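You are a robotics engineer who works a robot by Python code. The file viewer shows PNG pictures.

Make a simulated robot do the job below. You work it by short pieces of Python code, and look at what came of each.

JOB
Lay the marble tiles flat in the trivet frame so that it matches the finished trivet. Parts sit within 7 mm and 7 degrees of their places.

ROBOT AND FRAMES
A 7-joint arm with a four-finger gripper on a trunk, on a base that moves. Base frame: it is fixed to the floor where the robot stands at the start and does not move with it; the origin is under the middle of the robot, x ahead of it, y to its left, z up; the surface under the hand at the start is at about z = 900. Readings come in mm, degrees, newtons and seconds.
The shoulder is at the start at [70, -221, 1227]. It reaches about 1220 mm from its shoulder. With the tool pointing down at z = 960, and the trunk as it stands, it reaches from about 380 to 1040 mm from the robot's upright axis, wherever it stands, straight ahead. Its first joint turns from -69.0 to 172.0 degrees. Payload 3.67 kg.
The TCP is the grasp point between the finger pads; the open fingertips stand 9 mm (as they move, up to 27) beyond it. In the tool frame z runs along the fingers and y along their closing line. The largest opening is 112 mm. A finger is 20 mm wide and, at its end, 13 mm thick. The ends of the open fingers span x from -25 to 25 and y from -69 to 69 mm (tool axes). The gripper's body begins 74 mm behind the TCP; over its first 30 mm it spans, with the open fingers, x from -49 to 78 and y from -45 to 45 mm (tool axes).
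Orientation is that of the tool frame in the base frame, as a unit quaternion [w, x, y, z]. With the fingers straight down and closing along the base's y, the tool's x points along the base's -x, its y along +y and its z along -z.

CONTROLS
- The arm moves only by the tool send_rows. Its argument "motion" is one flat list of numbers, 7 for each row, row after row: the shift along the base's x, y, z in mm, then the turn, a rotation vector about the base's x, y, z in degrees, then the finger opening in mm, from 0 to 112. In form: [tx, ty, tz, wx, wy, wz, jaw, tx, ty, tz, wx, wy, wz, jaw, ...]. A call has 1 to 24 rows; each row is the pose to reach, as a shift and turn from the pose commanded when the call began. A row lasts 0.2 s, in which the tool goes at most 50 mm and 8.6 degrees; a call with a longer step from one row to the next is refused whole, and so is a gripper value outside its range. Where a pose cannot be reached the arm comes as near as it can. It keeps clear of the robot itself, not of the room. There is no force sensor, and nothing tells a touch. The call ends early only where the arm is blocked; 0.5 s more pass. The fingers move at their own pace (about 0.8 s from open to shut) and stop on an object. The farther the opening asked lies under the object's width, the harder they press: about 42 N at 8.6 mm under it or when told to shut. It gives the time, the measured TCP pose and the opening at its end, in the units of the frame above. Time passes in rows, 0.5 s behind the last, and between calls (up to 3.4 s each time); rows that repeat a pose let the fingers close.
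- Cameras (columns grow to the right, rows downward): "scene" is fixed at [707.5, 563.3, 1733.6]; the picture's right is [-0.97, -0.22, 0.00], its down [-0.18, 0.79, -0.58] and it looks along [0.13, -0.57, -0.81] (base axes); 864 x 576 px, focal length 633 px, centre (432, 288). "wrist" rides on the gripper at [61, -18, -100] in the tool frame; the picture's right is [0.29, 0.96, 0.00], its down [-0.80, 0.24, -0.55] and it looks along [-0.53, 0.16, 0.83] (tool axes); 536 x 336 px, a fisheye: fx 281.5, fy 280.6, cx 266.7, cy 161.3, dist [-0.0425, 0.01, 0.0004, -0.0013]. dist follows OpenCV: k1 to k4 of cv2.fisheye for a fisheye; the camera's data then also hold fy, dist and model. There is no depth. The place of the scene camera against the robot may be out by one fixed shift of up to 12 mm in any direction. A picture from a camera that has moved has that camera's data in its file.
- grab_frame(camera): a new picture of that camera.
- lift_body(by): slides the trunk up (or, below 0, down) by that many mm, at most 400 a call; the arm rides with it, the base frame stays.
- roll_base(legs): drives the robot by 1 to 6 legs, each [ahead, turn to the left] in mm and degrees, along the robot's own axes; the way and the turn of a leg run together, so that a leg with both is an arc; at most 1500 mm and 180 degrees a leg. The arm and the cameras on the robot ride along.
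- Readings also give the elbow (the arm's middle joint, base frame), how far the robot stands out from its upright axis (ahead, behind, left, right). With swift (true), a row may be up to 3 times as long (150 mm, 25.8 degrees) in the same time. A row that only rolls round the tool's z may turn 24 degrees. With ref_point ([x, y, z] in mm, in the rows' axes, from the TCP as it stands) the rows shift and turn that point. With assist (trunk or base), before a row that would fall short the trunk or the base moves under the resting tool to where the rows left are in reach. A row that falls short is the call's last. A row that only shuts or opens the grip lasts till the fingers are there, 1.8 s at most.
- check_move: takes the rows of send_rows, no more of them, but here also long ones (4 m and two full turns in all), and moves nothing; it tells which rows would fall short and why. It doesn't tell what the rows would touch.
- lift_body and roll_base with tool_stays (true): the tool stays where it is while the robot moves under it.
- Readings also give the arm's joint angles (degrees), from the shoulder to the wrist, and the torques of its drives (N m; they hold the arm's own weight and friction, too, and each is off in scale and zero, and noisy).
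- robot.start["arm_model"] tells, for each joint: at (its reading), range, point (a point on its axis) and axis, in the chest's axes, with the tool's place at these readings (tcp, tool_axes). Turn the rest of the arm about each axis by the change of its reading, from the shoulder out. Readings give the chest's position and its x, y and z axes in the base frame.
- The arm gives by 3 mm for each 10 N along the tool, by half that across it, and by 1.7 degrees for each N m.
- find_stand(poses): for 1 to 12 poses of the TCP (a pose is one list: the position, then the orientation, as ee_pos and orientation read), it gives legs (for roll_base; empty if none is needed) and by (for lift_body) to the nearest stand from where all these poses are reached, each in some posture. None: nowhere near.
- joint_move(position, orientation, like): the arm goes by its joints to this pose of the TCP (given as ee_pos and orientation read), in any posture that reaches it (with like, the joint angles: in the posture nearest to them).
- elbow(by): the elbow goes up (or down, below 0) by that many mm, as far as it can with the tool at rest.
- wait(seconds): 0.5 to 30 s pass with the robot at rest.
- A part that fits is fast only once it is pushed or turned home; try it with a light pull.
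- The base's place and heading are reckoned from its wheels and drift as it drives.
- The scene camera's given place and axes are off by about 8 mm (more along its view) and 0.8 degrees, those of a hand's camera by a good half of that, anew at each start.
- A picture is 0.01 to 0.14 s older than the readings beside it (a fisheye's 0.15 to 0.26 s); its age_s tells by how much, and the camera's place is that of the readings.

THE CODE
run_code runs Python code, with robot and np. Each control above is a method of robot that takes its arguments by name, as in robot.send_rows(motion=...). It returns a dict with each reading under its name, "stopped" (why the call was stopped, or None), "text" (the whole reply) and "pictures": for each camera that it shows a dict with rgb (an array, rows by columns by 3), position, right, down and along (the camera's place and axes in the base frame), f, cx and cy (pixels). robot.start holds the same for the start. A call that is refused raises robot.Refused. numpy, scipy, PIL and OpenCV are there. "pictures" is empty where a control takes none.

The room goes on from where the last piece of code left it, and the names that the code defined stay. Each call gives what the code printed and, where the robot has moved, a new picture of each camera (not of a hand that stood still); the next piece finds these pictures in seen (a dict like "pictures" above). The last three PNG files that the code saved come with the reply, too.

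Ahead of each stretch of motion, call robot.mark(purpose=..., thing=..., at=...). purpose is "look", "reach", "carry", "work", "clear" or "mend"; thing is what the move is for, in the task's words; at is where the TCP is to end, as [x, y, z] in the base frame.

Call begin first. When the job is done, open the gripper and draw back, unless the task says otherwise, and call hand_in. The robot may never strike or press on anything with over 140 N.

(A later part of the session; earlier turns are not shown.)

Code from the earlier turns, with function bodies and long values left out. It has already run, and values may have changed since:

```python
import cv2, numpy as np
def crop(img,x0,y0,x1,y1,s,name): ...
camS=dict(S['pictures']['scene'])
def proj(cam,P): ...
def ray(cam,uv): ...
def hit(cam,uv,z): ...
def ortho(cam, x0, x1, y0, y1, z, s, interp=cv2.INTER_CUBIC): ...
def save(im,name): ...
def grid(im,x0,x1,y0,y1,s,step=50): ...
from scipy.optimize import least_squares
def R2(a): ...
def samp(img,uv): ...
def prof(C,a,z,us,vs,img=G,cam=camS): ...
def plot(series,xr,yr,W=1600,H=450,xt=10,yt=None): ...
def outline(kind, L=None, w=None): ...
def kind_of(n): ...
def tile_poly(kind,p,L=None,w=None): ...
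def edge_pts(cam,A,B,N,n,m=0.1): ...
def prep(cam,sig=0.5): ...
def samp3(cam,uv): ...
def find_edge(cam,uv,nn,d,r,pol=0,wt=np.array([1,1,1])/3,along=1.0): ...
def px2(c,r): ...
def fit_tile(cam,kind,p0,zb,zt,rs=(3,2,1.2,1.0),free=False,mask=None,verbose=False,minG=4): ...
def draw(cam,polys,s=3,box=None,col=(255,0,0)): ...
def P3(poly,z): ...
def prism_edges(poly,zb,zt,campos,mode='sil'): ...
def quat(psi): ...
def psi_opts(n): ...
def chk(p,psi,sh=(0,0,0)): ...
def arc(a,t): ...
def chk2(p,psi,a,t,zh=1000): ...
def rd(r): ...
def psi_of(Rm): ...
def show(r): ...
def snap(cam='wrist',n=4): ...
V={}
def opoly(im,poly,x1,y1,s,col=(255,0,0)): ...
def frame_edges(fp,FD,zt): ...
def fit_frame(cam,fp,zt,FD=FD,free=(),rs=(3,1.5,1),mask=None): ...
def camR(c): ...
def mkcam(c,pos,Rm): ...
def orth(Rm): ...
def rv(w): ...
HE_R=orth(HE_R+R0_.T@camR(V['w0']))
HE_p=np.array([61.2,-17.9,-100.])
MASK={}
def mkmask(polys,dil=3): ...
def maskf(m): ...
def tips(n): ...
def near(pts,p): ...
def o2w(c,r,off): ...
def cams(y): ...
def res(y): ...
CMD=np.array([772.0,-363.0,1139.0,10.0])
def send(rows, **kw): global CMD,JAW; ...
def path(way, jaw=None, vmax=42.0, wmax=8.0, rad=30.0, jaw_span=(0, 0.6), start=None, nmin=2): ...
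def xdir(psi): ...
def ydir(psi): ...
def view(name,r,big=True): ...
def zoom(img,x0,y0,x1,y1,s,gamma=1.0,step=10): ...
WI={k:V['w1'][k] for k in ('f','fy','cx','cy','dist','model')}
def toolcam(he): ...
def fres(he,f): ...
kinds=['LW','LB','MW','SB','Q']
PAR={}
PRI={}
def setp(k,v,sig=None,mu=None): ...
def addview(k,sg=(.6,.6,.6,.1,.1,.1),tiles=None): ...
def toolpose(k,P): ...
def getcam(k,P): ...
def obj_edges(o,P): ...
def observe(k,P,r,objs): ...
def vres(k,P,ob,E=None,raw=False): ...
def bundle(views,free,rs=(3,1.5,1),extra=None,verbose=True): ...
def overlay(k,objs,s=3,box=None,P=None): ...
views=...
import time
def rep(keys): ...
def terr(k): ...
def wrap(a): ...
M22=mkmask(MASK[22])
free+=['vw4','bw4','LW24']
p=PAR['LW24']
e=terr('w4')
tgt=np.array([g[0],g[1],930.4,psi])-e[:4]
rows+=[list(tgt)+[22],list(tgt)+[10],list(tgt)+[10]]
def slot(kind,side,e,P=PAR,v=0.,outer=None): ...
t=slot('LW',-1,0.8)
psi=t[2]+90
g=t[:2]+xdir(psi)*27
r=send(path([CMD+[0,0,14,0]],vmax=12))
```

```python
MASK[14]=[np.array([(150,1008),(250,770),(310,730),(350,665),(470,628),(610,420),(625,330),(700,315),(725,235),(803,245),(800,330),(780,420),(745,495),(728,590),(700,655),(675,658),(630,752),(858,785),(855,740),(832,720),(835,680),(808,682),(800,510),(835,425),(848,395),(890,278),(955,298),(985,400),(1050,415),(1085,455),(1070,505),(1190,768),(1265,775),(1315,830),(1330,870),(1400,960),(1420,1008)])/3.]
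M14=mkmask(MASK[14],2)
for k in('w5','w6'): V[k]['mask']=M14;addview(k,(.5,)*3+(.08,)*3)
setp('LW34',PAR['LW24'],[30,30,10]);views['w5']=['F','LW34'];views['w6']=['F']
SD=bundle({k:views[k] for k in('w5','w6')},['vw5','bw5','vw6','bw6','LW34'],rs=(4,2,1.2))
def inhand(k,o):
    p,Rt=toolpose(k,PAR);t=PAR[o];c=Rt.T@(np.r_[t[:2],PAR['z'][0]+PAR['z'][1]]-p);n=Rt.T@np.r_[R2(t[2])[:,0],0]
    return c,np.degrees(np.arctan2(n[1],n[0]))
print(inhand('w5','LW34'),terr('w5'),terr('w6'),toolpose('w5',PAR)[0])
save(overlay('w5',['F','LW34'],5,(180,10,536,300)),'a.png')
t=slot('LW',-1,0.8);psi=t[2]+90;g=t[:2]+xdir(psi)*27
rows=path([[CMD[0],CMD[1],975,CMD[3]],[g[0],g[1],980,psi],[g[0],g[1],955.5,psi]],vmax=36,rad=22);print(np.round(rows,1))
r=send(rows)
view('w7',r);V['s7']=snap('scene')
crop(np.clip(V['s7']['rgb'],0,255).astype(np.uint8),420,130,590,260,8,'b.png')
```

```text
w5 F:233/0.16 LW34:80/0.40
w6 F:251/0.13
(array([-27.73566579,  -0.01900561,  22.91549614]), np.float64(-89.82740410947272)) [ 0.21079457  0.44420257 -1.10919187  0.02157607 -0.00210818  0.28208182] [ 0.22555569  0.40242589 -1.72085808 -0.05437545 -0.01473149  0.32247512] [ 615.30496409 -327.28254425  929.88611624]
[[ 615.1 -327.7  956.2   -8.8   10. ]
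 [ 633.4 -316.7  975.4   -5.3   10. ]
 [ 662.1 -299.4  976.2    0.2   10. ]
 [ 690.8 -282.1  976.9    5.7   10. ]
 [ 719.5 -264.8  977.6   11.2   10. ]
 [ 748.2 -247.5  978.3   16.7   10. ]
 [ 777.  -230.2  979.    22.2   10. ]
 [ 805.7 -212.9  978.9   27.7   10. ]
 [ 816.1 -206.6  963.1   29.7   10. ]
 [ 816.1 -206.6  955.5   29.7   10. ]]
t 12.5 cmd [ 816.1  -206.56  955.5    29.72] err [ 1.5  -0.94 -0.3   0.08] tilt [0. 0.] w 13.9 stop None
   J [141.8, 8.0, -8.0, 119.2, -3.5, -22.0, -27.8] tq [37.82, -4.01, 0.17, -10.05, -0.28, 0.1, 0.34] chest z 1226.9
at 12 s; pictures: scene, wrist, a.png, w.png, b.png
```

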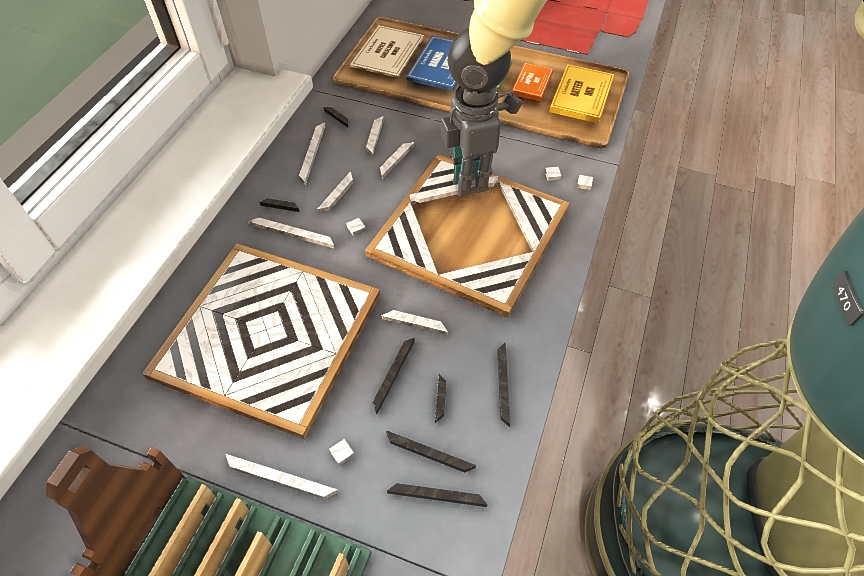

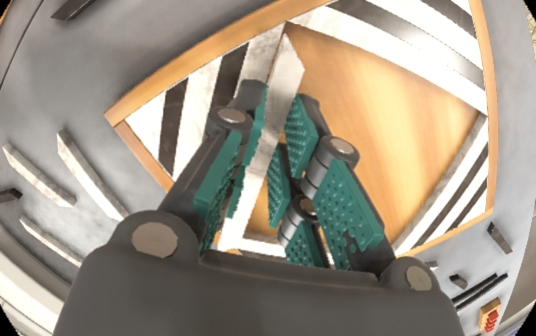

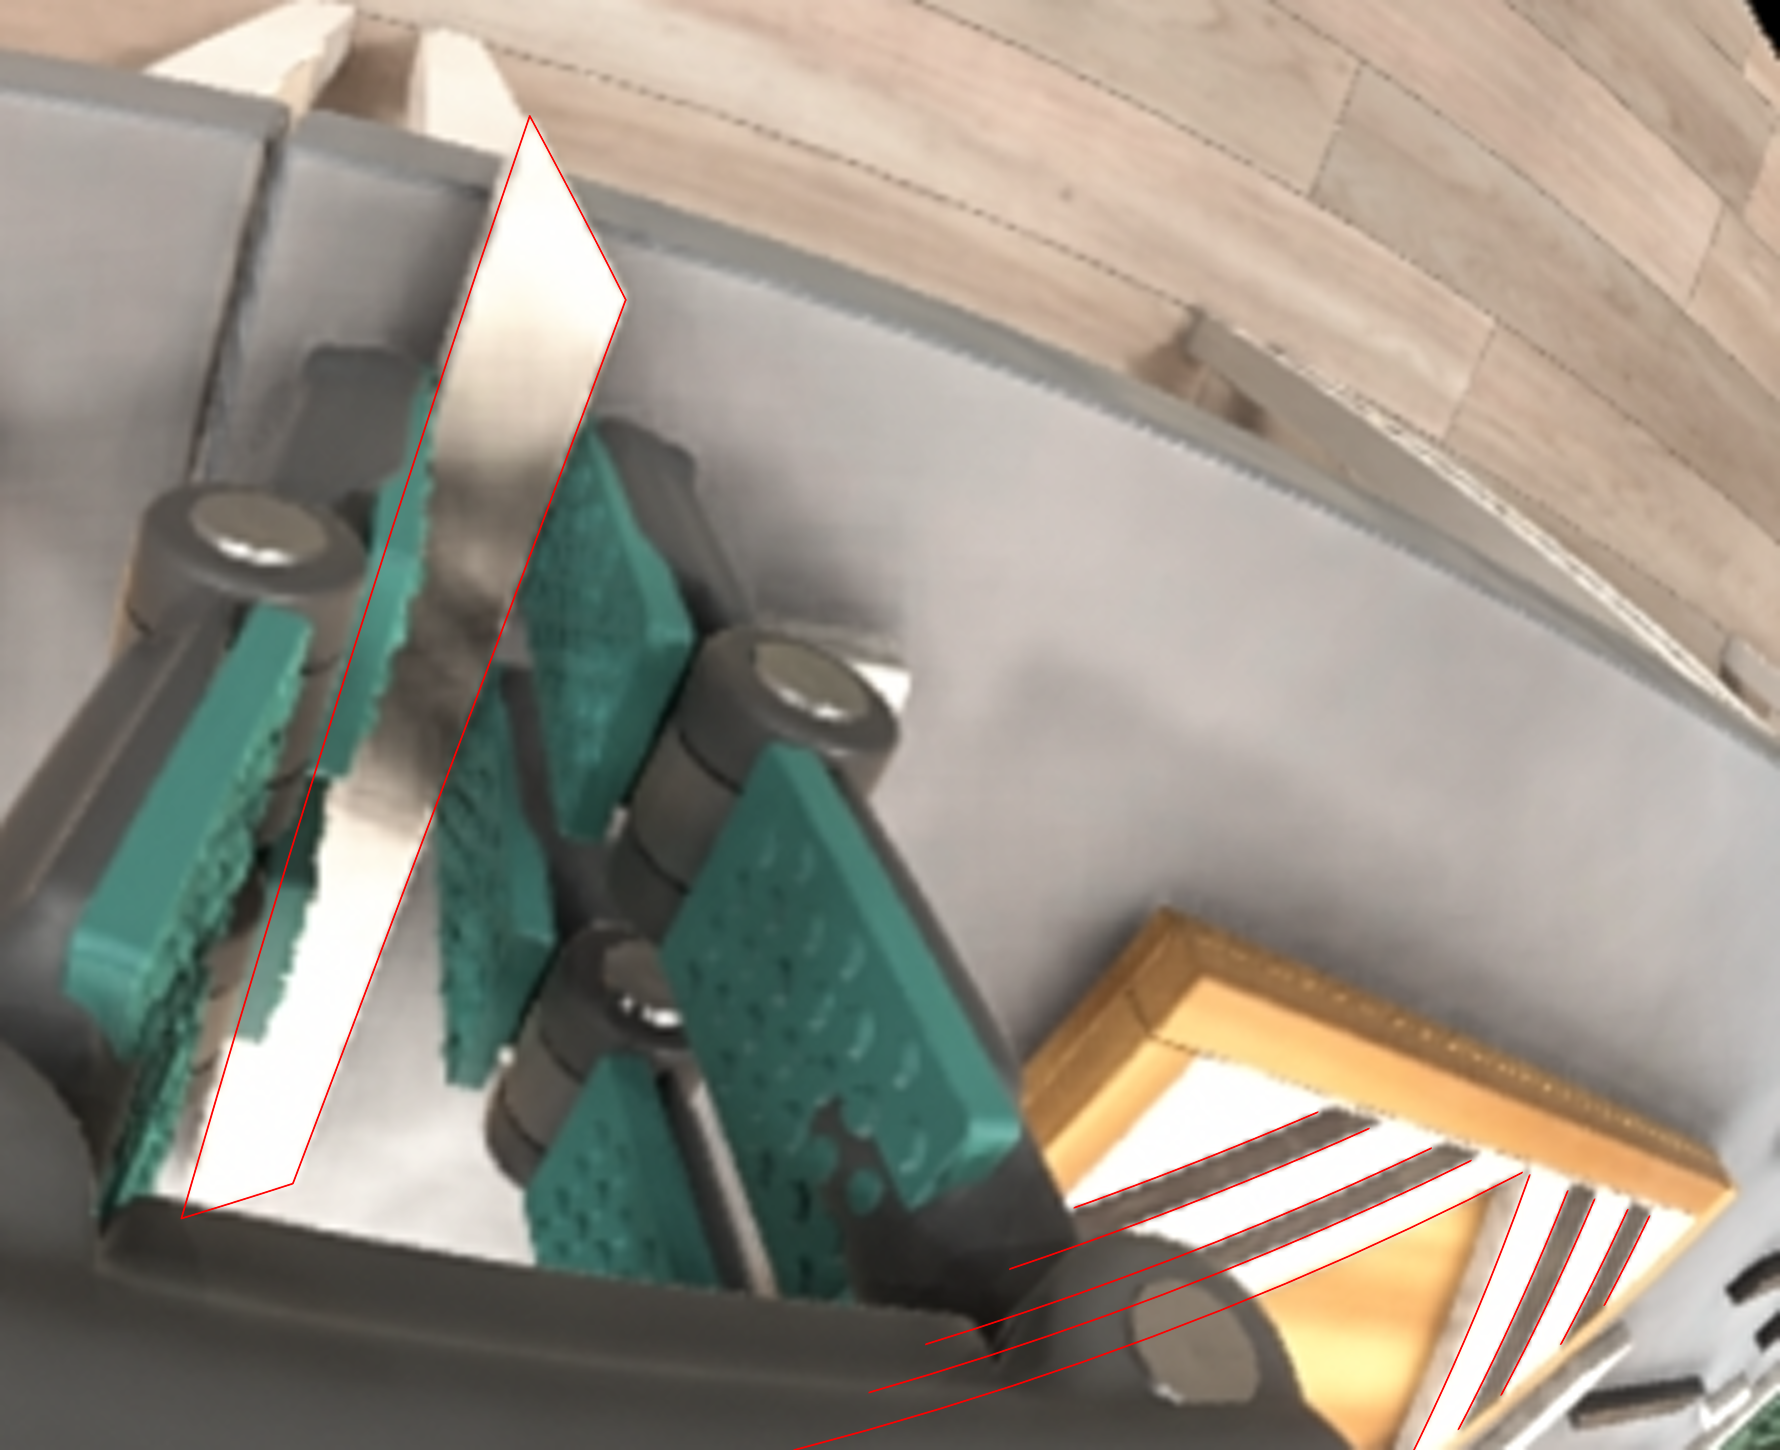

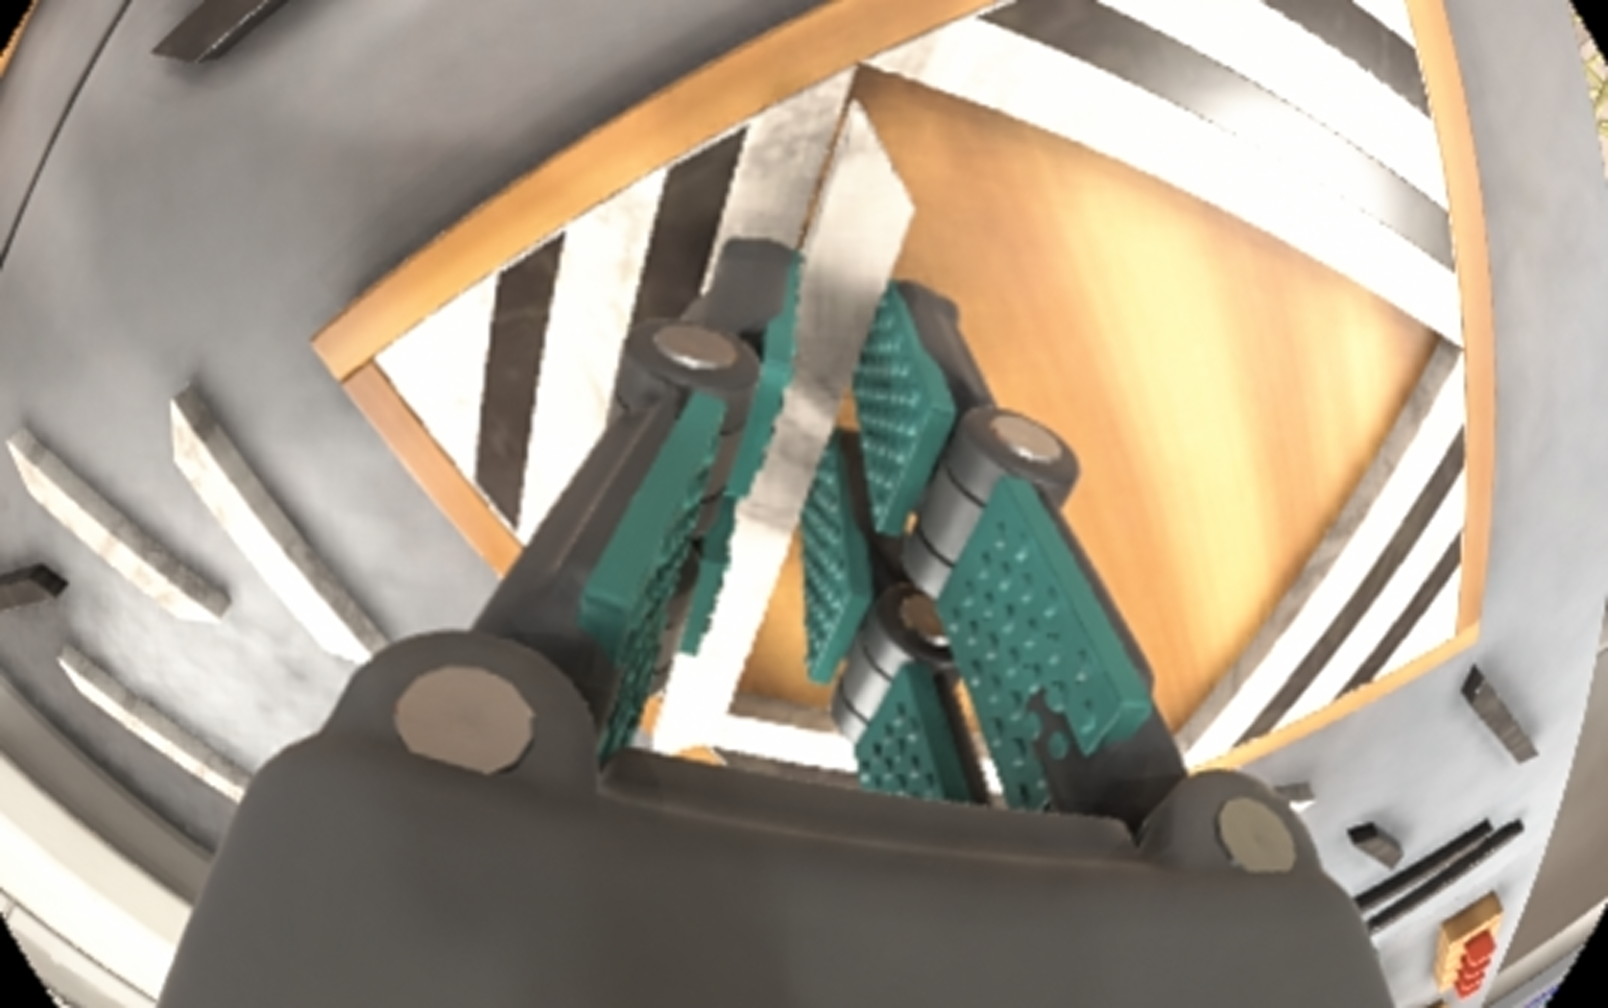

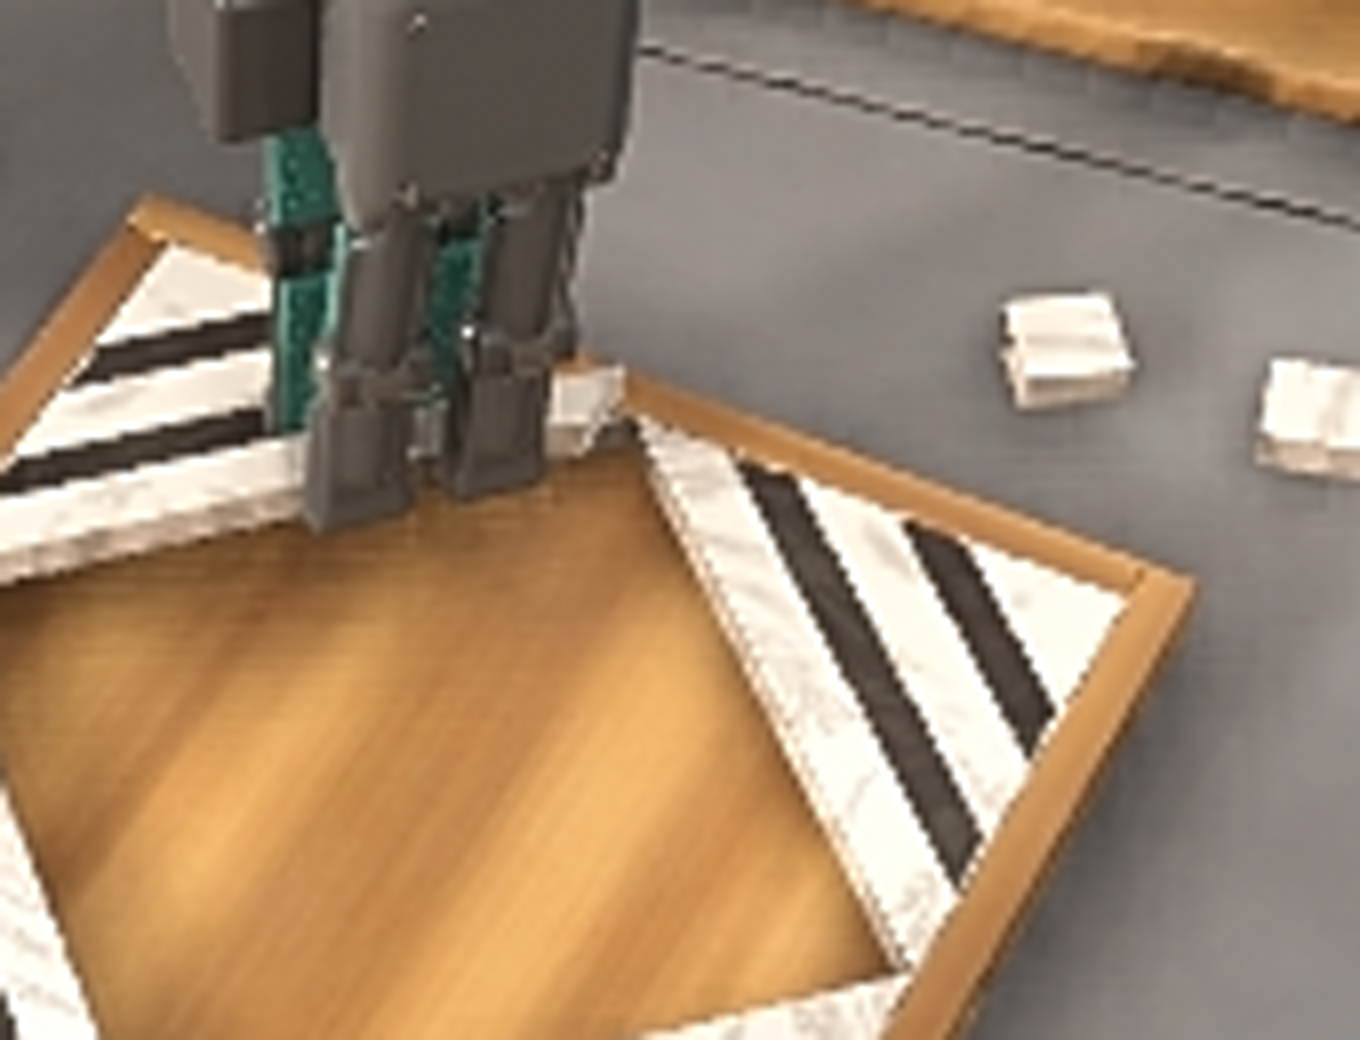

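```python
def heldpoly(kind,h,P=None):
    P=P or PAR;d=P['d'+kind]
    # h: x,y,ztop,normal angle in tool xy,pitch(deg) ; returns top and bottom corners in tool frame
    q=outline(kind,d[0],d[1])*[1,-1];q=q@R2(h[3]).T
    top=np.c_[q+h[:2],h[2]+q[:,0]*np.tan(np.radians(h[4]))]
    return top,top+[0,0,P['z'][1]]
def heldmask(kind,h,base,dil=3):
    c=toolcam(PAR['he']);top,bot=heldpoly(kind,h);pts=[]
    for T in(top,bot):
        for i in range(4): pts.append(proj(c,T[i]+(T[(i+1)%4]-T[i])*np.linspace(0,1,15)[:,None]))
    m=np.zeros((336,536),np.uint8);cv2.fillConvexPoly(m,cv2.convexHull(np.round(np.concatenate(pts)).astype(np.int32)),1)
    return np.maximum(base,cv2.dilate(m,np.ones((2*dil+1,)*2,np.uint8)))
def held_cam(k):
    c=toolcam(PAR['he']);prep(V[k]);c['rgb']=V[k]['rgb'];c['sp']=V[k]['sp'];return c
def fit_held(k,kind,h0,mask,sig=(5,0.4,0.5,0.25,0.15),rs=(5,2.5,1.5),bias=0.15,use=None,verbose=True):
    c=held_cam(k);h=np.array(h0,float);mf=maskf(mask);black=kind in('LB','SB')
    for r in rs:
        top,bot=heldpoly(kind,h);cen=top.mean(0);obs=[]
        for e in range(4):
            A,B=top[e],top[(e+1)%4];t=(B-A)/np.linalg.norm(B-A);N=np.array([t[1],-t[0],0]);N*=np.sign(N@((A+B)/2-cen))
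            vis=N@(c['position']-A)>0
            if vis and N[1]<-0.9 and not black: continue
            if use is not None and not use(N): continue
            lo=vis and black
            if lo: A,B=bot[e],bot[(e+1)%4]
            n=int(np.clip(np.linalg.norm(proj(c,A)-proj(c,B))/2,4,100));m=min(0.2,2/np.linalg.norm(B-A))
            P,uv,nn,d=edge_pts(c,A,B,N,n,m);ok=mf(uv)
            pol=1 if black else -1
            q,g=find_edge(c,uv,nn,d,r,pol,wt=np.array([1,1,1])/3 if black else np.array([0,.3,.7]));ok&=g>10
            if ok.sum()<4: continue
            ok&=g>0.5*np.median(g[ok])
            obs.append((e,lo,np.linspace(m,1-m,n)[ok],q[ok],nn[ok],pol,N))
        def f(h,raw=False):
            T=heldpoly(kind,h);o=[]
            for e,lo,t,q,nn,pol,N in obs:
                A,B=T[int(lo)][e],T[int(lo)][(e+1)%4];rr=((proj(c,A+(B-A)*t[:,None])-q)*nn).sum(1)-pol*bias
                o.append(rr if raw else np.sign(rr)*np.sqrt(2*(np.sqrt(1+(rr/0.3)**2)-1))*0.3/0.25/np.sqrt(1+len(t)/12))
            return o if raw else np.concatenate(o+[(h-h0)/sig])
        s=least_squares(f,h);h=s.x
    if verbose: print('held',np.round(h,2),'+-',np.round(np.sqrt(np.diag(np.linalg.inv(s.jac.T@s.jac))),2),[(np.round(o[6][:2],1).tolist(),len(x),round(float(np.mean(x)),2),round(float(np.std(x)),2)) for o,x in zip(obs,f(h,True))])
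    return h
def held_world(k,kind,h):
    p,Rt=toolpose(k,PAR);top,bot=heldpoly(kind,h);return top@Rt.T+p,bot@Rt.T+p
def to_side(Pw,side):
    fp=PAR['fp'];q=(Pw[...,:2]-fp[:2])@R2(fp[2]+90*side)
    return np.concatenate([q,Pw[...,2:]-(PAR['z'][0]+PAR['z'][2])],-1) if Pw.shape[-1]==3 else q
h0=np.array([-27.7,0,22.9,-90,0])
for k in('w5','w6','w7'): h=fit_held(k,'LW',h0,M14)
V['w7']['mask']=heldmask('LW',h,M14);addview('w7',(.5,)*3+(.08,)*3);views['w7']=['F','SB4','MW4']
SD=bundle({'w7':['F']},['vw7','bw7'],rs=(8,4,2))
free+=['vw5','bw5','vw6','bw6','LW34','vw7','bw7']
t0=time.time();SD=bundle(views,free,rs=(1.5,1.2));print(time.time()-t0)
rep(['he','fg','sc','z','fp','fd']+['d'+k for k in kinds]+['vw%d'%i for i in range(1,8)]+['bw7'])
h0[2]=inhand('w5','LW34')[0][2]
h=fit_held('w7','LW',h0,M14);print(terr('w7'));print(np.round(to_side(held_world('w7','LW',h)[1],-1),2),PAR['fd'][0])
def ov_held(k,kind,h,objs,s=3,box=None):
    cam=getcam(k,PAR);pol=[]
    for o in objs:
        A,B,N=obj_edges(o,PAR);pol+=[np.array([a,b]) for a,b in list(zip(A,B))[:(20 if o=='F' else 4)]]
    return draw(cam,pol+[held_world(k,kind,h)[0]],s,box)
save(ov_held('w7','LW',h,['F','SB4','MW4']),'a.png');save(ov_held('w7','LW',h,['F'],12,(235,5,345,105)),'b.png')
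```

```text
held [-27.61  -0.08  22.77 -89.88   0.02] +- [0.16 0.09 0.28 0.08 0.13] [([-0.7, 0.7], 6, -0.14, 0.42), ([-0.0, 1.0], 49, 0.02, 0.16), ([0.7, 0.7], 20, -0.0, 0.12)]
held [-27.55  -0.11  22.76 -89.93   0.02] +- [0.17 0.09 0.28 0.08 0.13] [([-0.7, 0.7], 6, -0.15, 0.44), ([-0.0, 1.0], 50, 0.02, 0.18), ([0.7, 0.7], 20, -0.0, 0.17)]
held [-27.69  -0.14  22.87 -89.97   0.  ] +- [0.16 0.09 0.29 0.08 0.13] [([-0.7, 0.7], 6, -0.11, 0.43), ([-0.0, 1.0], 48, 0.01, 0.14), ([0.7, 0.7], 20, 0.01, 0.26)]
w7 F:598/0.33
s F:499/0.19 LW1:122/0.14 LW2:87/0.13 LW3:61/0.29 LW4:85/0.18 LB1:85/0.12 LB2:98/0.09 LB3:104/0.12 LB4:84/0.24 MW1:70/0.10 MW2:53/0.10 MW3:39/0.21 MW4:48/0.12 SB1:46/0.18 SB2:40/0.12 SB3:32/0.10 SB4:37/0.14 Q1:34/0.18 Q2:18/0.12 Q3:16/0.15 Q4:20/0.19
w0 LW4:98/0.13 Q3:26/0.17 Q4:15/0.17 SB4:36/0.12
w1 F:421/0.25 LW4:69/0.38 Q3:36/0.13 SB4:56/0.11 MW2:5/0.37 MW3:61/0.21 MW4:60/0.17 Q2:6/0.13
w2 F:362/0.18 LW4:184/0.33 Q4:69/0.19
w3 F:388/0.20 Q4:84/0.21 LW14:90/0.42
w4 F:257/0.17 LW24:117/0.29
w5 F:231/0.17 LW34:80/0.40
w6 F:250/0.14
w7 F:601/0.26 SB4:32/0.07 MW4:108/0.23
15.116966724395752
he [ 3.73 -1.83 -5.64 -0.01  0.1  -0.08] +- [0.24 0.15 0.61 0.04 0.05 0.06]
fg [14.95 19.97  9.1  26.82  0.03] +- [0.08 0.14 0.49 0.58 0.14]
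sc [  1.77 -11.41 -24.19   0.4    0.09  -0.02] +- [1.56 1.69 1.66 0.07 0.05 0.08]
z [897.54   9.82  18.24] +- [0.75 0.25 0.26]
fp [ 802.23 -131.03   29.78] +- [0.46 0.45 0.08]
fd [ 80.39  95.37 107.35 123.06 134.93] +- [0.15 0.17 0.19 0.21 0.23]
dLW [158.7   13.91] +- [0.37 0.09]
dLB [129.69  11.99] +- [0.61 0.23]
dMW [103.66  14.67] +- [0.47 0.19]
dSB [71.56 11.59] +- [0.7  0.29]
dQ [23.61 23.91] +- [0.12 0.11]
vw1 [ 1.14  0.58 -1.06  0.03 -0.01  0.01] +- [0.29 0.28 0.34 0.05 0.05 0.04]
vw2 [ 0.28 -0.09 -0.17 -0.02 -0.    0.03] +- [0.22 0.23 0.25 0.05 0.05 0.04]
vw3 [-1.33 -1.06  0.26 -0.09 -0.11 -0.05] +- [0.23 0.24 0.26 0.05 0.06 0.05]
vw4 [ 0.16  0.59 -0.32 -0.01 -0.04  0.06] +- [0.31 0.38 0.29 0.05 0.07 0.06]
vw5 [-0.8  -0.05 -1.37 -0.02  0.07  0.02] +- [0.32 0.39 0.28 0.05 0.07 0.06]
vw6 [-0.58  0.56  0.09  0.01 -0.02  0.09] +- [0.34 0.41 0.34 0.06 0.07 0.06]
vw7 [ 1.08 -0.3   2.64 -0.    0.2  -0.09] +- [0.34 0.31 0.23 0.05 0.05 0.05]
bw7 [0.17 0.08] +- [0.05 0.19]
held [-27.28  -0.13  22.42 -89.98   0.02] +- [0.16 0.09 0.3  0.08 0.14] [([-0.7, 0.7], 7, -0.21, 0.63), ([-0.0, 1.0], 48, 0.02, 0.14), ([0.7, 0.7], 20, 0.01, 0.25)]
[ 2.18414111 -0.48594505  2.46078172 -0.03916918 -0.23949846 -0.06082275]
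[[ 80.87 -76.03  10.12]
 [ 81.21  82.67   9.51]
 [ 67.27  68.79   9.58]
 [ 66.99 -62.1   10.08]] 80.39263358743767
at 12 s; pictures: a.png, b.png
```

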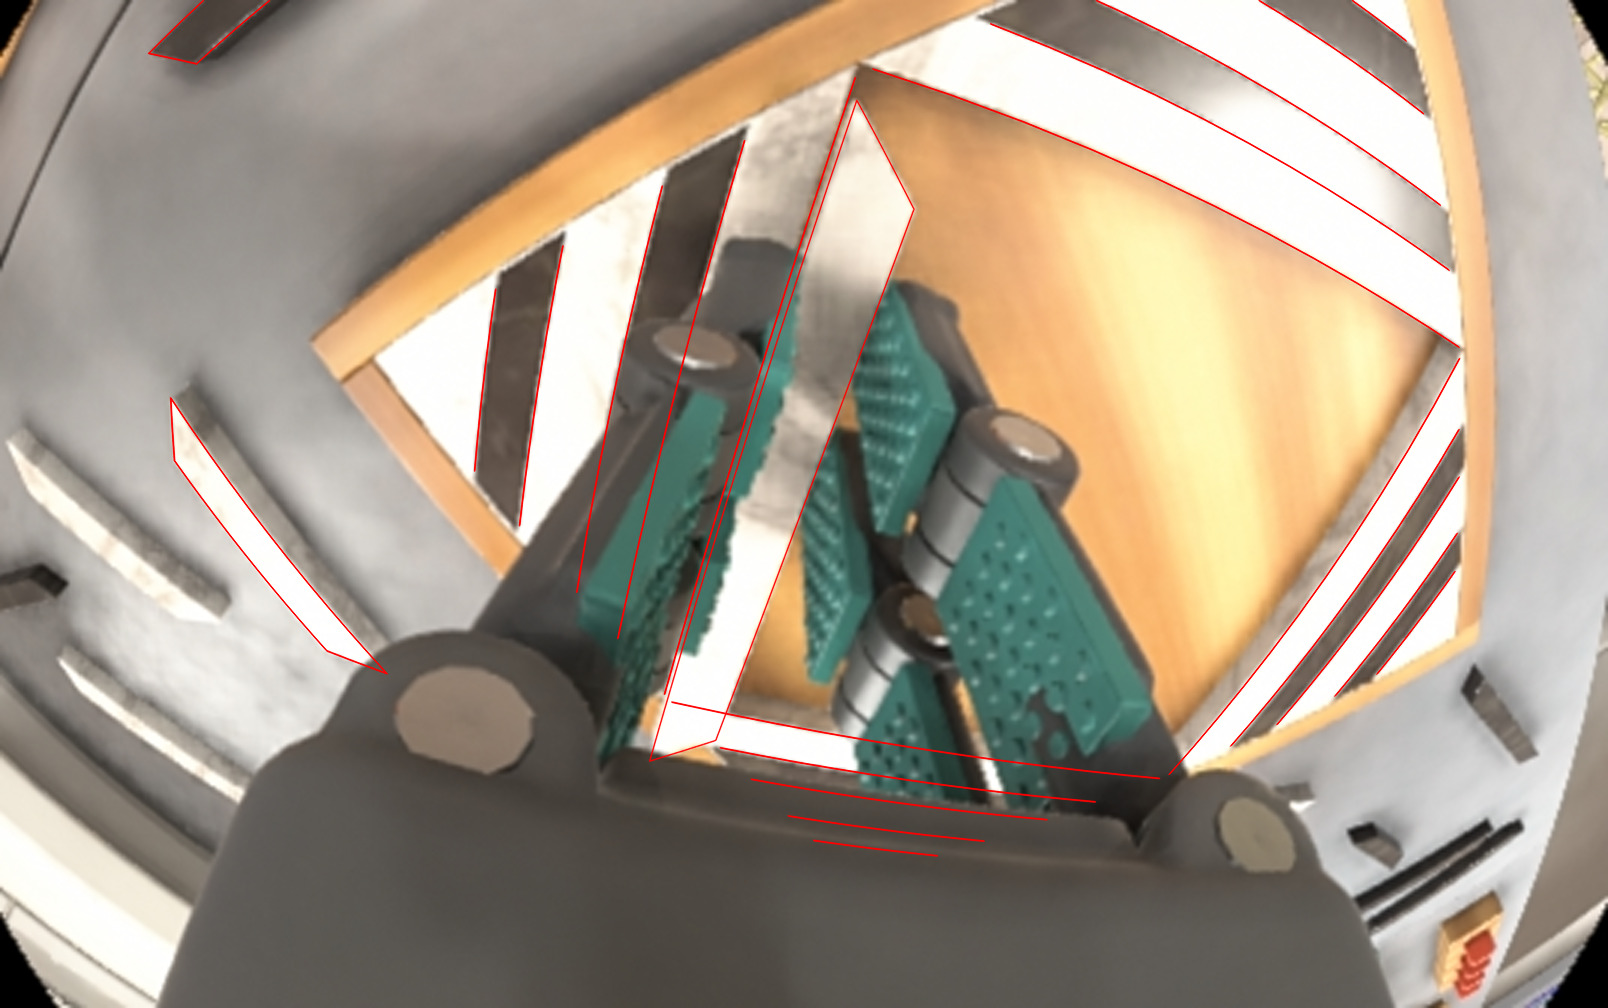

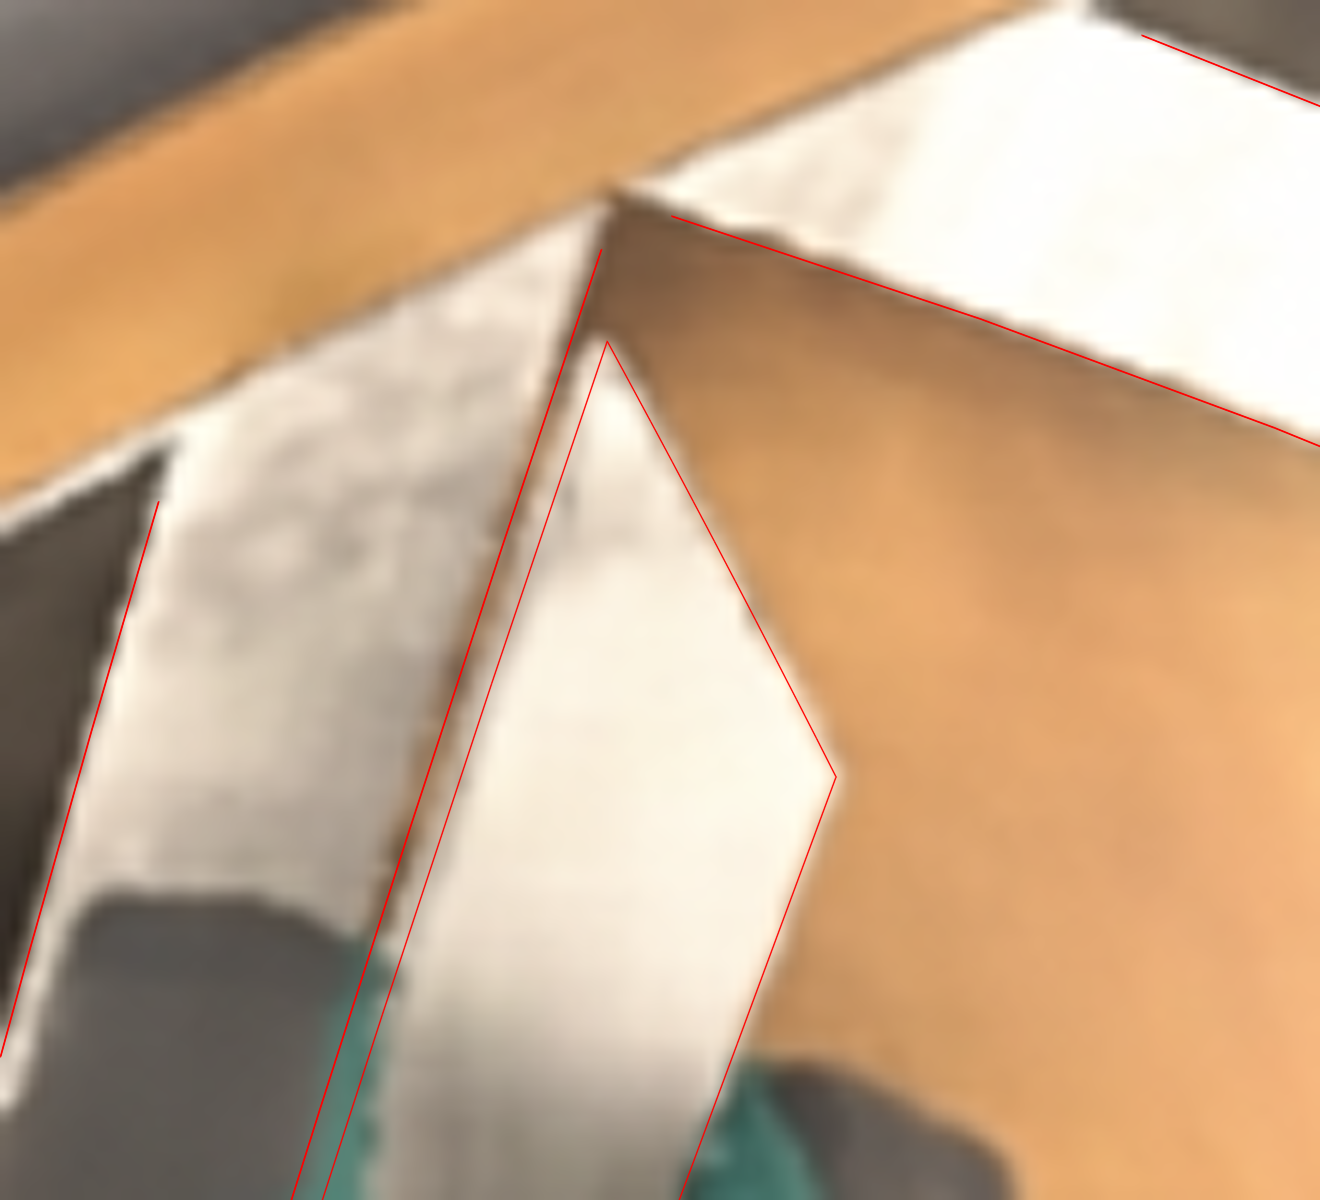

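```python
for k in ['w%d'%i for i in range(1,8)]:
    PRI['v'+k]=(np.zeros(6),np.array([1.3,1.3,1.3,.2,.2,.15]))
PRI['vw0']=(np.zeros(6),np.array([2.5,2.5,1.5,.2,.2,.3]))
setp('in',np.zeros(5),[0.002,0.002,0.7,0.7,0.003])
def intr(c,P):
    i=P['in'];c['f']=WI['f']*(1+i[0]);c['fy']=WI['fy']*(1+i[0]+0.2*i[1]);c['cx']=WI['cx']+i[2];c['cy']=WI['cy']+i[3];c['dist']=WI['dist']+[i[4],0,0,0];return c
def getcam(k,P):
    if k=='s': return mkcam(camS,camS['position']+P['sc'][:3],rv(P['sc'][3:])@orth(camR(camS)))
    if k[0]=='s': return mkcam(V[k],camS['position']+P['sc'][:3],rv(P['sc'][3:])@orth(camR(camS)))
    p,Rt=toolpose(k,P);return intr(mkcam(V[k],p+Rt@(HE_p+P['he'][:3]),Rt@rv(P['he'][3:])@HE_R),P)
def summary():
    rep(['he','fg','sc','in','z','fp','fd']+['d'+k for k in kinds]+['vw%d'%i for i in range(1,8)])
    print('contact tip',toolpose('w3',PAR)[0][2]-PAR['z'][0]-PAR['z'][1],'c',2*PAR['fd'][0]-PAR['dLW'][0])
    h0[2]=inhand('w5','LW34')[0][2]
    h=fit_held('w7','LW',h0,M14);print(terr('w7'));print(np.round(to_side(held_world('w7','LW',h)[1],-1),2),PAR['fd'][0]);return h
SD=bundle(views,free,rs=(1.2,1.2));h=summary()
import copy;PAR_A=copy.deepcopy(PAR)
SD=bundle(views,free+['in'],rs=(1.2,));summary();PAR_B=copy.deepcopy(PAR);PAR.update(copy.deepcopy(PAR_A))
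```

```text
s F:500/0.19 LW1:122/0.15 LW2:87/0.14 LW3:61/0.30 LW4:85/0.18 LB1:85/0.12 LB2:98/0.09 LB3:104/0.12 LB4:84/0.23 MW1:70/0.10 MW2:53/0.10 MW3:38/0.21 MW4:48/0.11 SB1:46/0.18 SB2:40/0.12 SB3:32/0.10 SB4:37/0.13 Q1:34/0.17 Q2:18/0.11 Q3:16/0.15 Q4:20/0.20
w0 LW4:98/0.13 Q3:26/0.16 Q4:15/0.16 SB4:32/0.12
w1 F:424/0.25 LW4:67/0.36 Q3:36/0.13 SB4:56/0.11 MW2:5/0.35 MW3:61/0.20 MW4:60/0.15
w2 F:362/0.19 LW4:184/0.35 Q4:69/0.16
w3 F:387/0.19 Q4:84/0.20 LW14:89/0.38
w4 F:256/0.16 LW24:117/0.26
w5 F:233/0.16 LW34:80/0.39
w6 F:250/0.14
w7 F:602/0.23 SB4:32/0.07 MW4:108/0.22
he [ 3.76 -1.67 -5.51  0.02  0.07 -0.04] +- [0.28 0.23 0.62 0.07 0.08 0.07]
fg [14.94 19.96  9.12 26.74 -0.01] +- [0.08 0.14 0.49 0.58 0.15]
sc [  2.99  -5.78 -20.48   0.38   0.11  -0.04] +- [1.93 3.24 2.56 0.07 0.05 0.1 ]
in [0. 0. 0. 0. 0.] +- 
z [896.45   9.75  18.25] +- [1.06 0.25 0.28]
fp [ 803.55 -129.82   29.78] +- [0.88 0.91 0.1 ]
fd [ 80.92  95.96 108.03 123.84 135.79] +- [0.29 0.34 0.38 0.43 0.47]
dLW [159.65  13.99] +- [0.61 0.1 ]
dLB [130.39  12.03] +- [0.73 0.23]
dMW [104.21  14.73] +- [0.57 0.2 ]
dSB [71.95 11.62] +- [0.74 0.29]
dQ [23.77 24.07] +- [0.14 0.13]
vw1 [ 2.05 -0.11 -0.31  0.11  0.04  0.08] +- [0.66 0.62 0.77 0.1  0.1  0.07]
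vw2 [ 0.19 -0.33 -0.04  0.01  0.02  0.06] +- [0.52 0.53 0.53 0.08 0.09 0.07]
vw3 [-1.63 -1.43  0.55 -0.15 -0.15 -0.03] +- [0.52 0.54 0.57 0.09 0.09 0.07]
vw4 [-0.11  1.35 -0.97 -0.01 -0.18  0.05] +- [0.64 0.74 0.6  0.09 0.14 0.11]
vw5 [-1.34  0.34 -1.81  0.03  0.07 -0.04] +- [0.64 0.76 0.61 0.09 0.14 0.11]
vw6 [-1.09  0.97 -0.15  0.   -0.05  0.07] +- [0.74 0.86 0.8  0.11 0.14 0.11]
vw7 [ 2.28  0.12  2.67 -0.04  0.32 -0.06] +- [0.75 0.64 0.53 0.09 0.09 0.07]
contact tip 29.515399817967477 c 2.185623610050044
held [-27.86  -0.02  23.16 -89.95   0.01] +- [0.16 0.09 0.3  0.08 0.13] [([-0.7, 0.7], 7, -0.19, 0.63), ([-0.0, 1.0], 48, 0.01, 0.14), ([0.7, 0.7], 20, 0.01, 0.25)]
[ 3.38650822 -0.0628091   2.49216057 -0.00418319 -0.35976589 -0.09613042]
[[ 81.41 -76.51  10.68]
 [ 81.73  83.14   9.71]
 [ 67.71  69.18   9.82]
 [ 67.45 -62.49  10.62]] 80.92012123260639
s F:500/0.19 LW1:122/0.15 LW2:87/0.14 LW3:61/0.30 LW4:85/0.18 LB1:85/0.12 LB2:98/0.09 LB3:104/0.12 LB4:84/0.23 MW1:70/0.10 MW2:53/0.09 MW3:38/0.21 MW4:48/0.11 SB1:46/0.18 SB2:40/0.12 SB3:32/0.10 SB4:37/0.13 Q1:34/0.16 Q2:18/0.11 Q3:16/0.15 Q4:20/0.20
w0 LW4:98/0.13 Q3:26/0.16 Q4:15/0.16 SB4:32/0.12
w1 F:424/0.25 LW4:67/0.36 Q3:36/0.13 SB4:56/0.11 MW2:5/0.35 MW3:61/0.19 MW4:60/0.15
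w2 F:362/0.18 LW4:184/0.35 Q4:69/0.16
w3 F:387/0.18 Q4:84/0.20 LW14:89/0.38
w4 F:256/0.16 LW24:117/0.26
w5 F:233/0.16 LW34:80/0.39
w6 F:250/0.14
w7 F:602/0.22 SB4:32/0.07 MW4:108/0.22
he [ 3.76 -1.71 -5.5   0.01  0.07 -0.05] +- [0.32 0.35 0.63 0.12 0.12 0.08]
fg [14.94 19.96  9.11 26.74 -0.01] +- [0.08 0.14 0.49 0.59 0.15]
sc [  3.1   -6.11 -20.8    0.39   0.11  -0.04] +- [2.08 3.27 2.59 0.07 0.06 0.11]
in [ 0.    0.   -0.07 -0.03 -0.  ] +- [0.   0.   0.53 0.44 0.  ]
z [896.34   9.73  18.27] +- [1.08 0.26 0.29]
fp [ 803.6  -129.78   29.78] +- [0.94 0.95 0.11]
fd [ 80.9   95.92 107.99 123.79 135.73] +- [0.29 0.34 0.38 0.43 0.48]
dLW [159.6   13.98] +- [0.62 0.1 ]
dLB [130.36  12.02] +- [0.73 0.23]
dMW [104.15  14.72] +- [0.57 0.2 ]
dSB [71.93 11.62] +- [0.74 0.29]
dQ [23.77 24.07] +- [0.14 0.13]
vw1 [ 1.96 -0.19 -0.25  0.1   0.05  0.07] +- [0.68 0.63 0.78 0.1  0.1  0.07]
vw2 [ 0.18 -0.32 -0.07  0.01  0.02  0.06] +- [0.52 0.53 0.54 0.09 0.1  0.07]
vw3 [-1.61 -1.39  0.51 -0.14 -0.16 -0.02] +- [0.53 0.54 0.58 0.09 0.1  0.07]
vw4 [-0.08  1.37 -0.98 -0.   -0.18  0.06] +- [0.64 0.74 0.6  0.09 0.14 0.11]
vw5 [-1.29  0.37 -1.84  0.04  0.07 -0.03] +- [0.65 0.76 0.61 0.09 0.14 0.11]
vw6 [-1.08  0.99 -0.15  0.   -0.05  0.08] +- [0.74 0.87 0.8  0.12 0.14 0.11]
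vw7 [ 2.27  0.11  2.69 -0.06  0.31 -0.07] +- [0.76 0.67 0.54 0.09 0.09 0.07]
contact tip 29.59422293662043 c 2.2014082337223044
held [-27.85  -0.01  23.17 -89.96   0.02] +- [0.16 0.09 0.3  0.08 0.13] [([-0.7, 0.7], 7, -0.22, 0.63), ([-0.0, 1.0], 48, 0.01, 0.14), ([0.7, 0.7], 20, 0.01, 0.25)]
[ 3.37496173 -0.07934342  2.51837336 -0.01694304 -0.35182814 -0.11324979]
[[ 81.43 -76.56  10.8 ]
 [ 81.76  83.04   9.85]
 [ 67.75  69.08   9.95]
 [ 67.47 -62.55  10.73]] 80.8992367874427
at 12 s; pictures: none, as the robot has not moved
```

```python
h=fit_held('w7','LW',h0,M14)
top,bot=held_world('w7','LW',h)
cs=getcam('s7',PAR)
im=draw(cs,[top,bot],14,(400,165,510,220))
im2=draw(cs,[],14,(400,165,510,220))
save(np.vstack([im,im2]),'a.png')
```

```text
held [-27.87  -0.01  23.2  -89.95   0.02] +- [0.16 0.09 0.3  0.08 0.13] [([-0.7, 0.7], 7, -0.21, 0.63), ([-0.0, 1.0], 48, 0.01, 0.14), ([0.7, 0.7], 20, 0.01, 0.25)]
at 12 s; pictures: a.png
```

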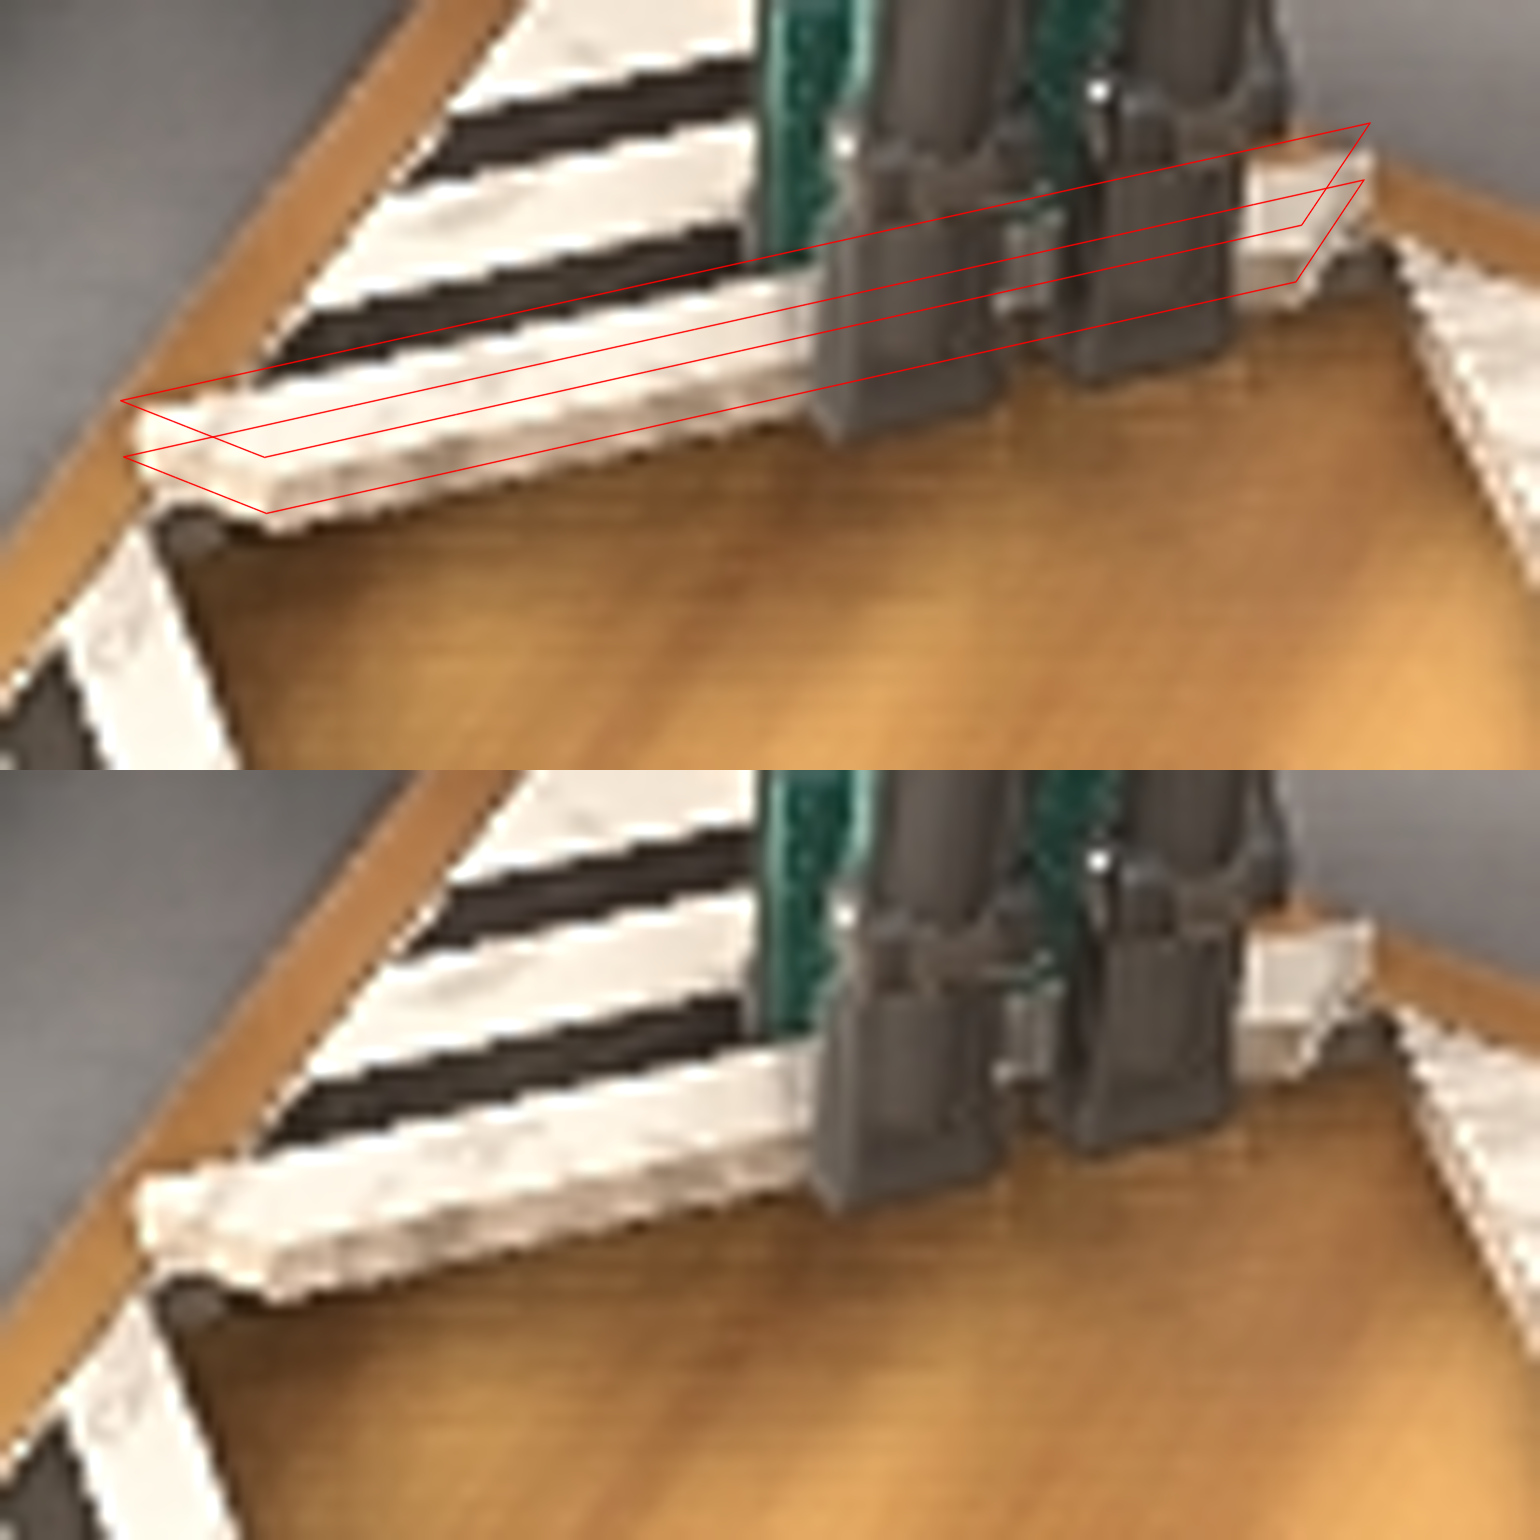

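```python
c=snap();print(c['position'],V['w7']['position'],c['age_s'])
d=np.abs(c['rgb']-V['w7']['rgb']).mean(2);print(d.mean(),d.max())
d2=np.abs(seen['wrist']['rgb']-V['w7']['rgb']).mean(2);print(d2.mean(),d2.max())
d3=np.abs(r['pictures']['wrist']['rgb']-V['w7']['rgb']).mean(2) if r['pictures'] else None;print(None if d3 is None else (d3.mean(),d3.max()))
save(cv2.resize(d*8,None,fx=2,fy=2),'a.png')
```

```text
[ 772.7 -251.7 1055.6] [ 772.7 -251.7 1055.6] 0.197
0.9165978 3.4166667
4.208241 10.583333
None
at 12 s; pictures: a.png
```

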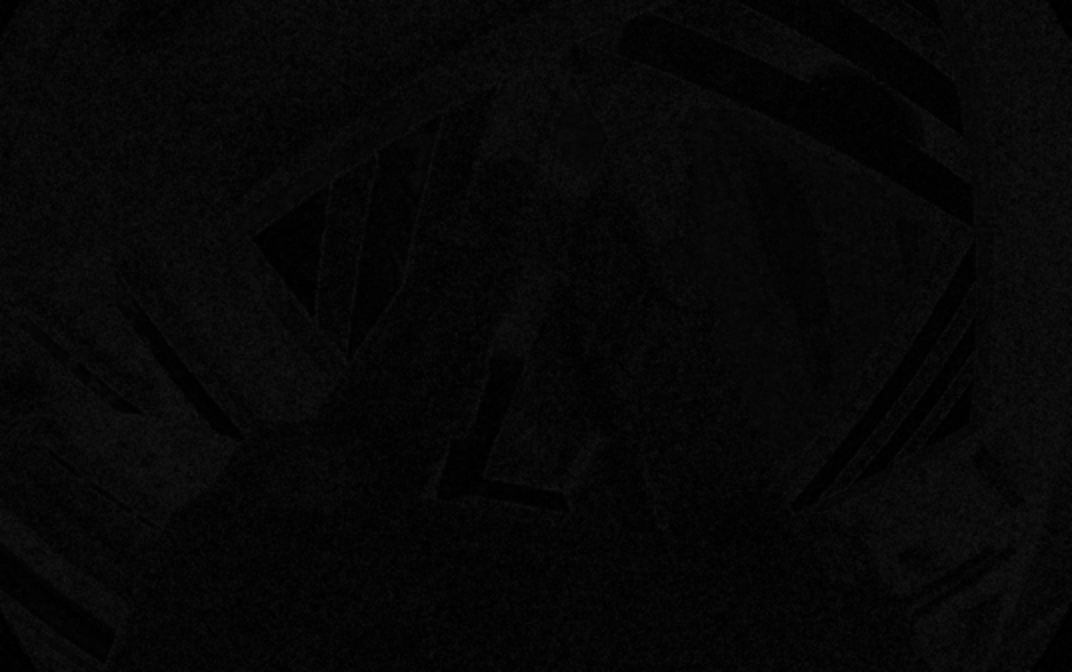

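```python
r=robot.wait(seconds=0.5);show(r)
c=view('w8',r,False);print(c['position'],V['w7']['position'],c['age_s'])
d=np.abs(c['rgb']-V['w7']['rgb']).mean(2);print(d.mean(),d.max())
save(cv2.resize(d*4,None,fx=2,fy=2),'a.png')
V['w8']['mask']=V['w7']['mask'];addview('w8',(1.3,1.3,1.3,.2,.2,.15))
SD=bundle({'w8':['F','SB4','MW4']},['vw8','bw8'],rs=(8,4,2,1.2));print(terr('w7'),terr('w8'))
```

```text
t 13.0 pos [ 817.8 -207.4  955.4] psi 29.66 tilt [0. 0.] w 13.9 stop None J [141.9, 8.0, -8.1, 119.2, -3.5, -22.0, -27.8] tq [37.01, -4.64, 0.84, -8.72, -0.18, 0.08, 0.18] chest [141.7, 11.7, 1226.9]
[ 772.8 -251.5 1055.8] [ 772.7 -251.7 1055.6] 0.172
6.5766735 172.91667
w8 F:601/0.23 SB4:35/0.09 MW4:105/0.22
[ 3.38650822 -0.0628091   2.49216057 -0.00418319 -0.35976589 -0.09613042] [ 2.36680838 -0.28703091 -0.52092949 -0.00423559 -0.09413369 -0.03060917]
at 13 s; pictures: scene, wrist, a.png
```

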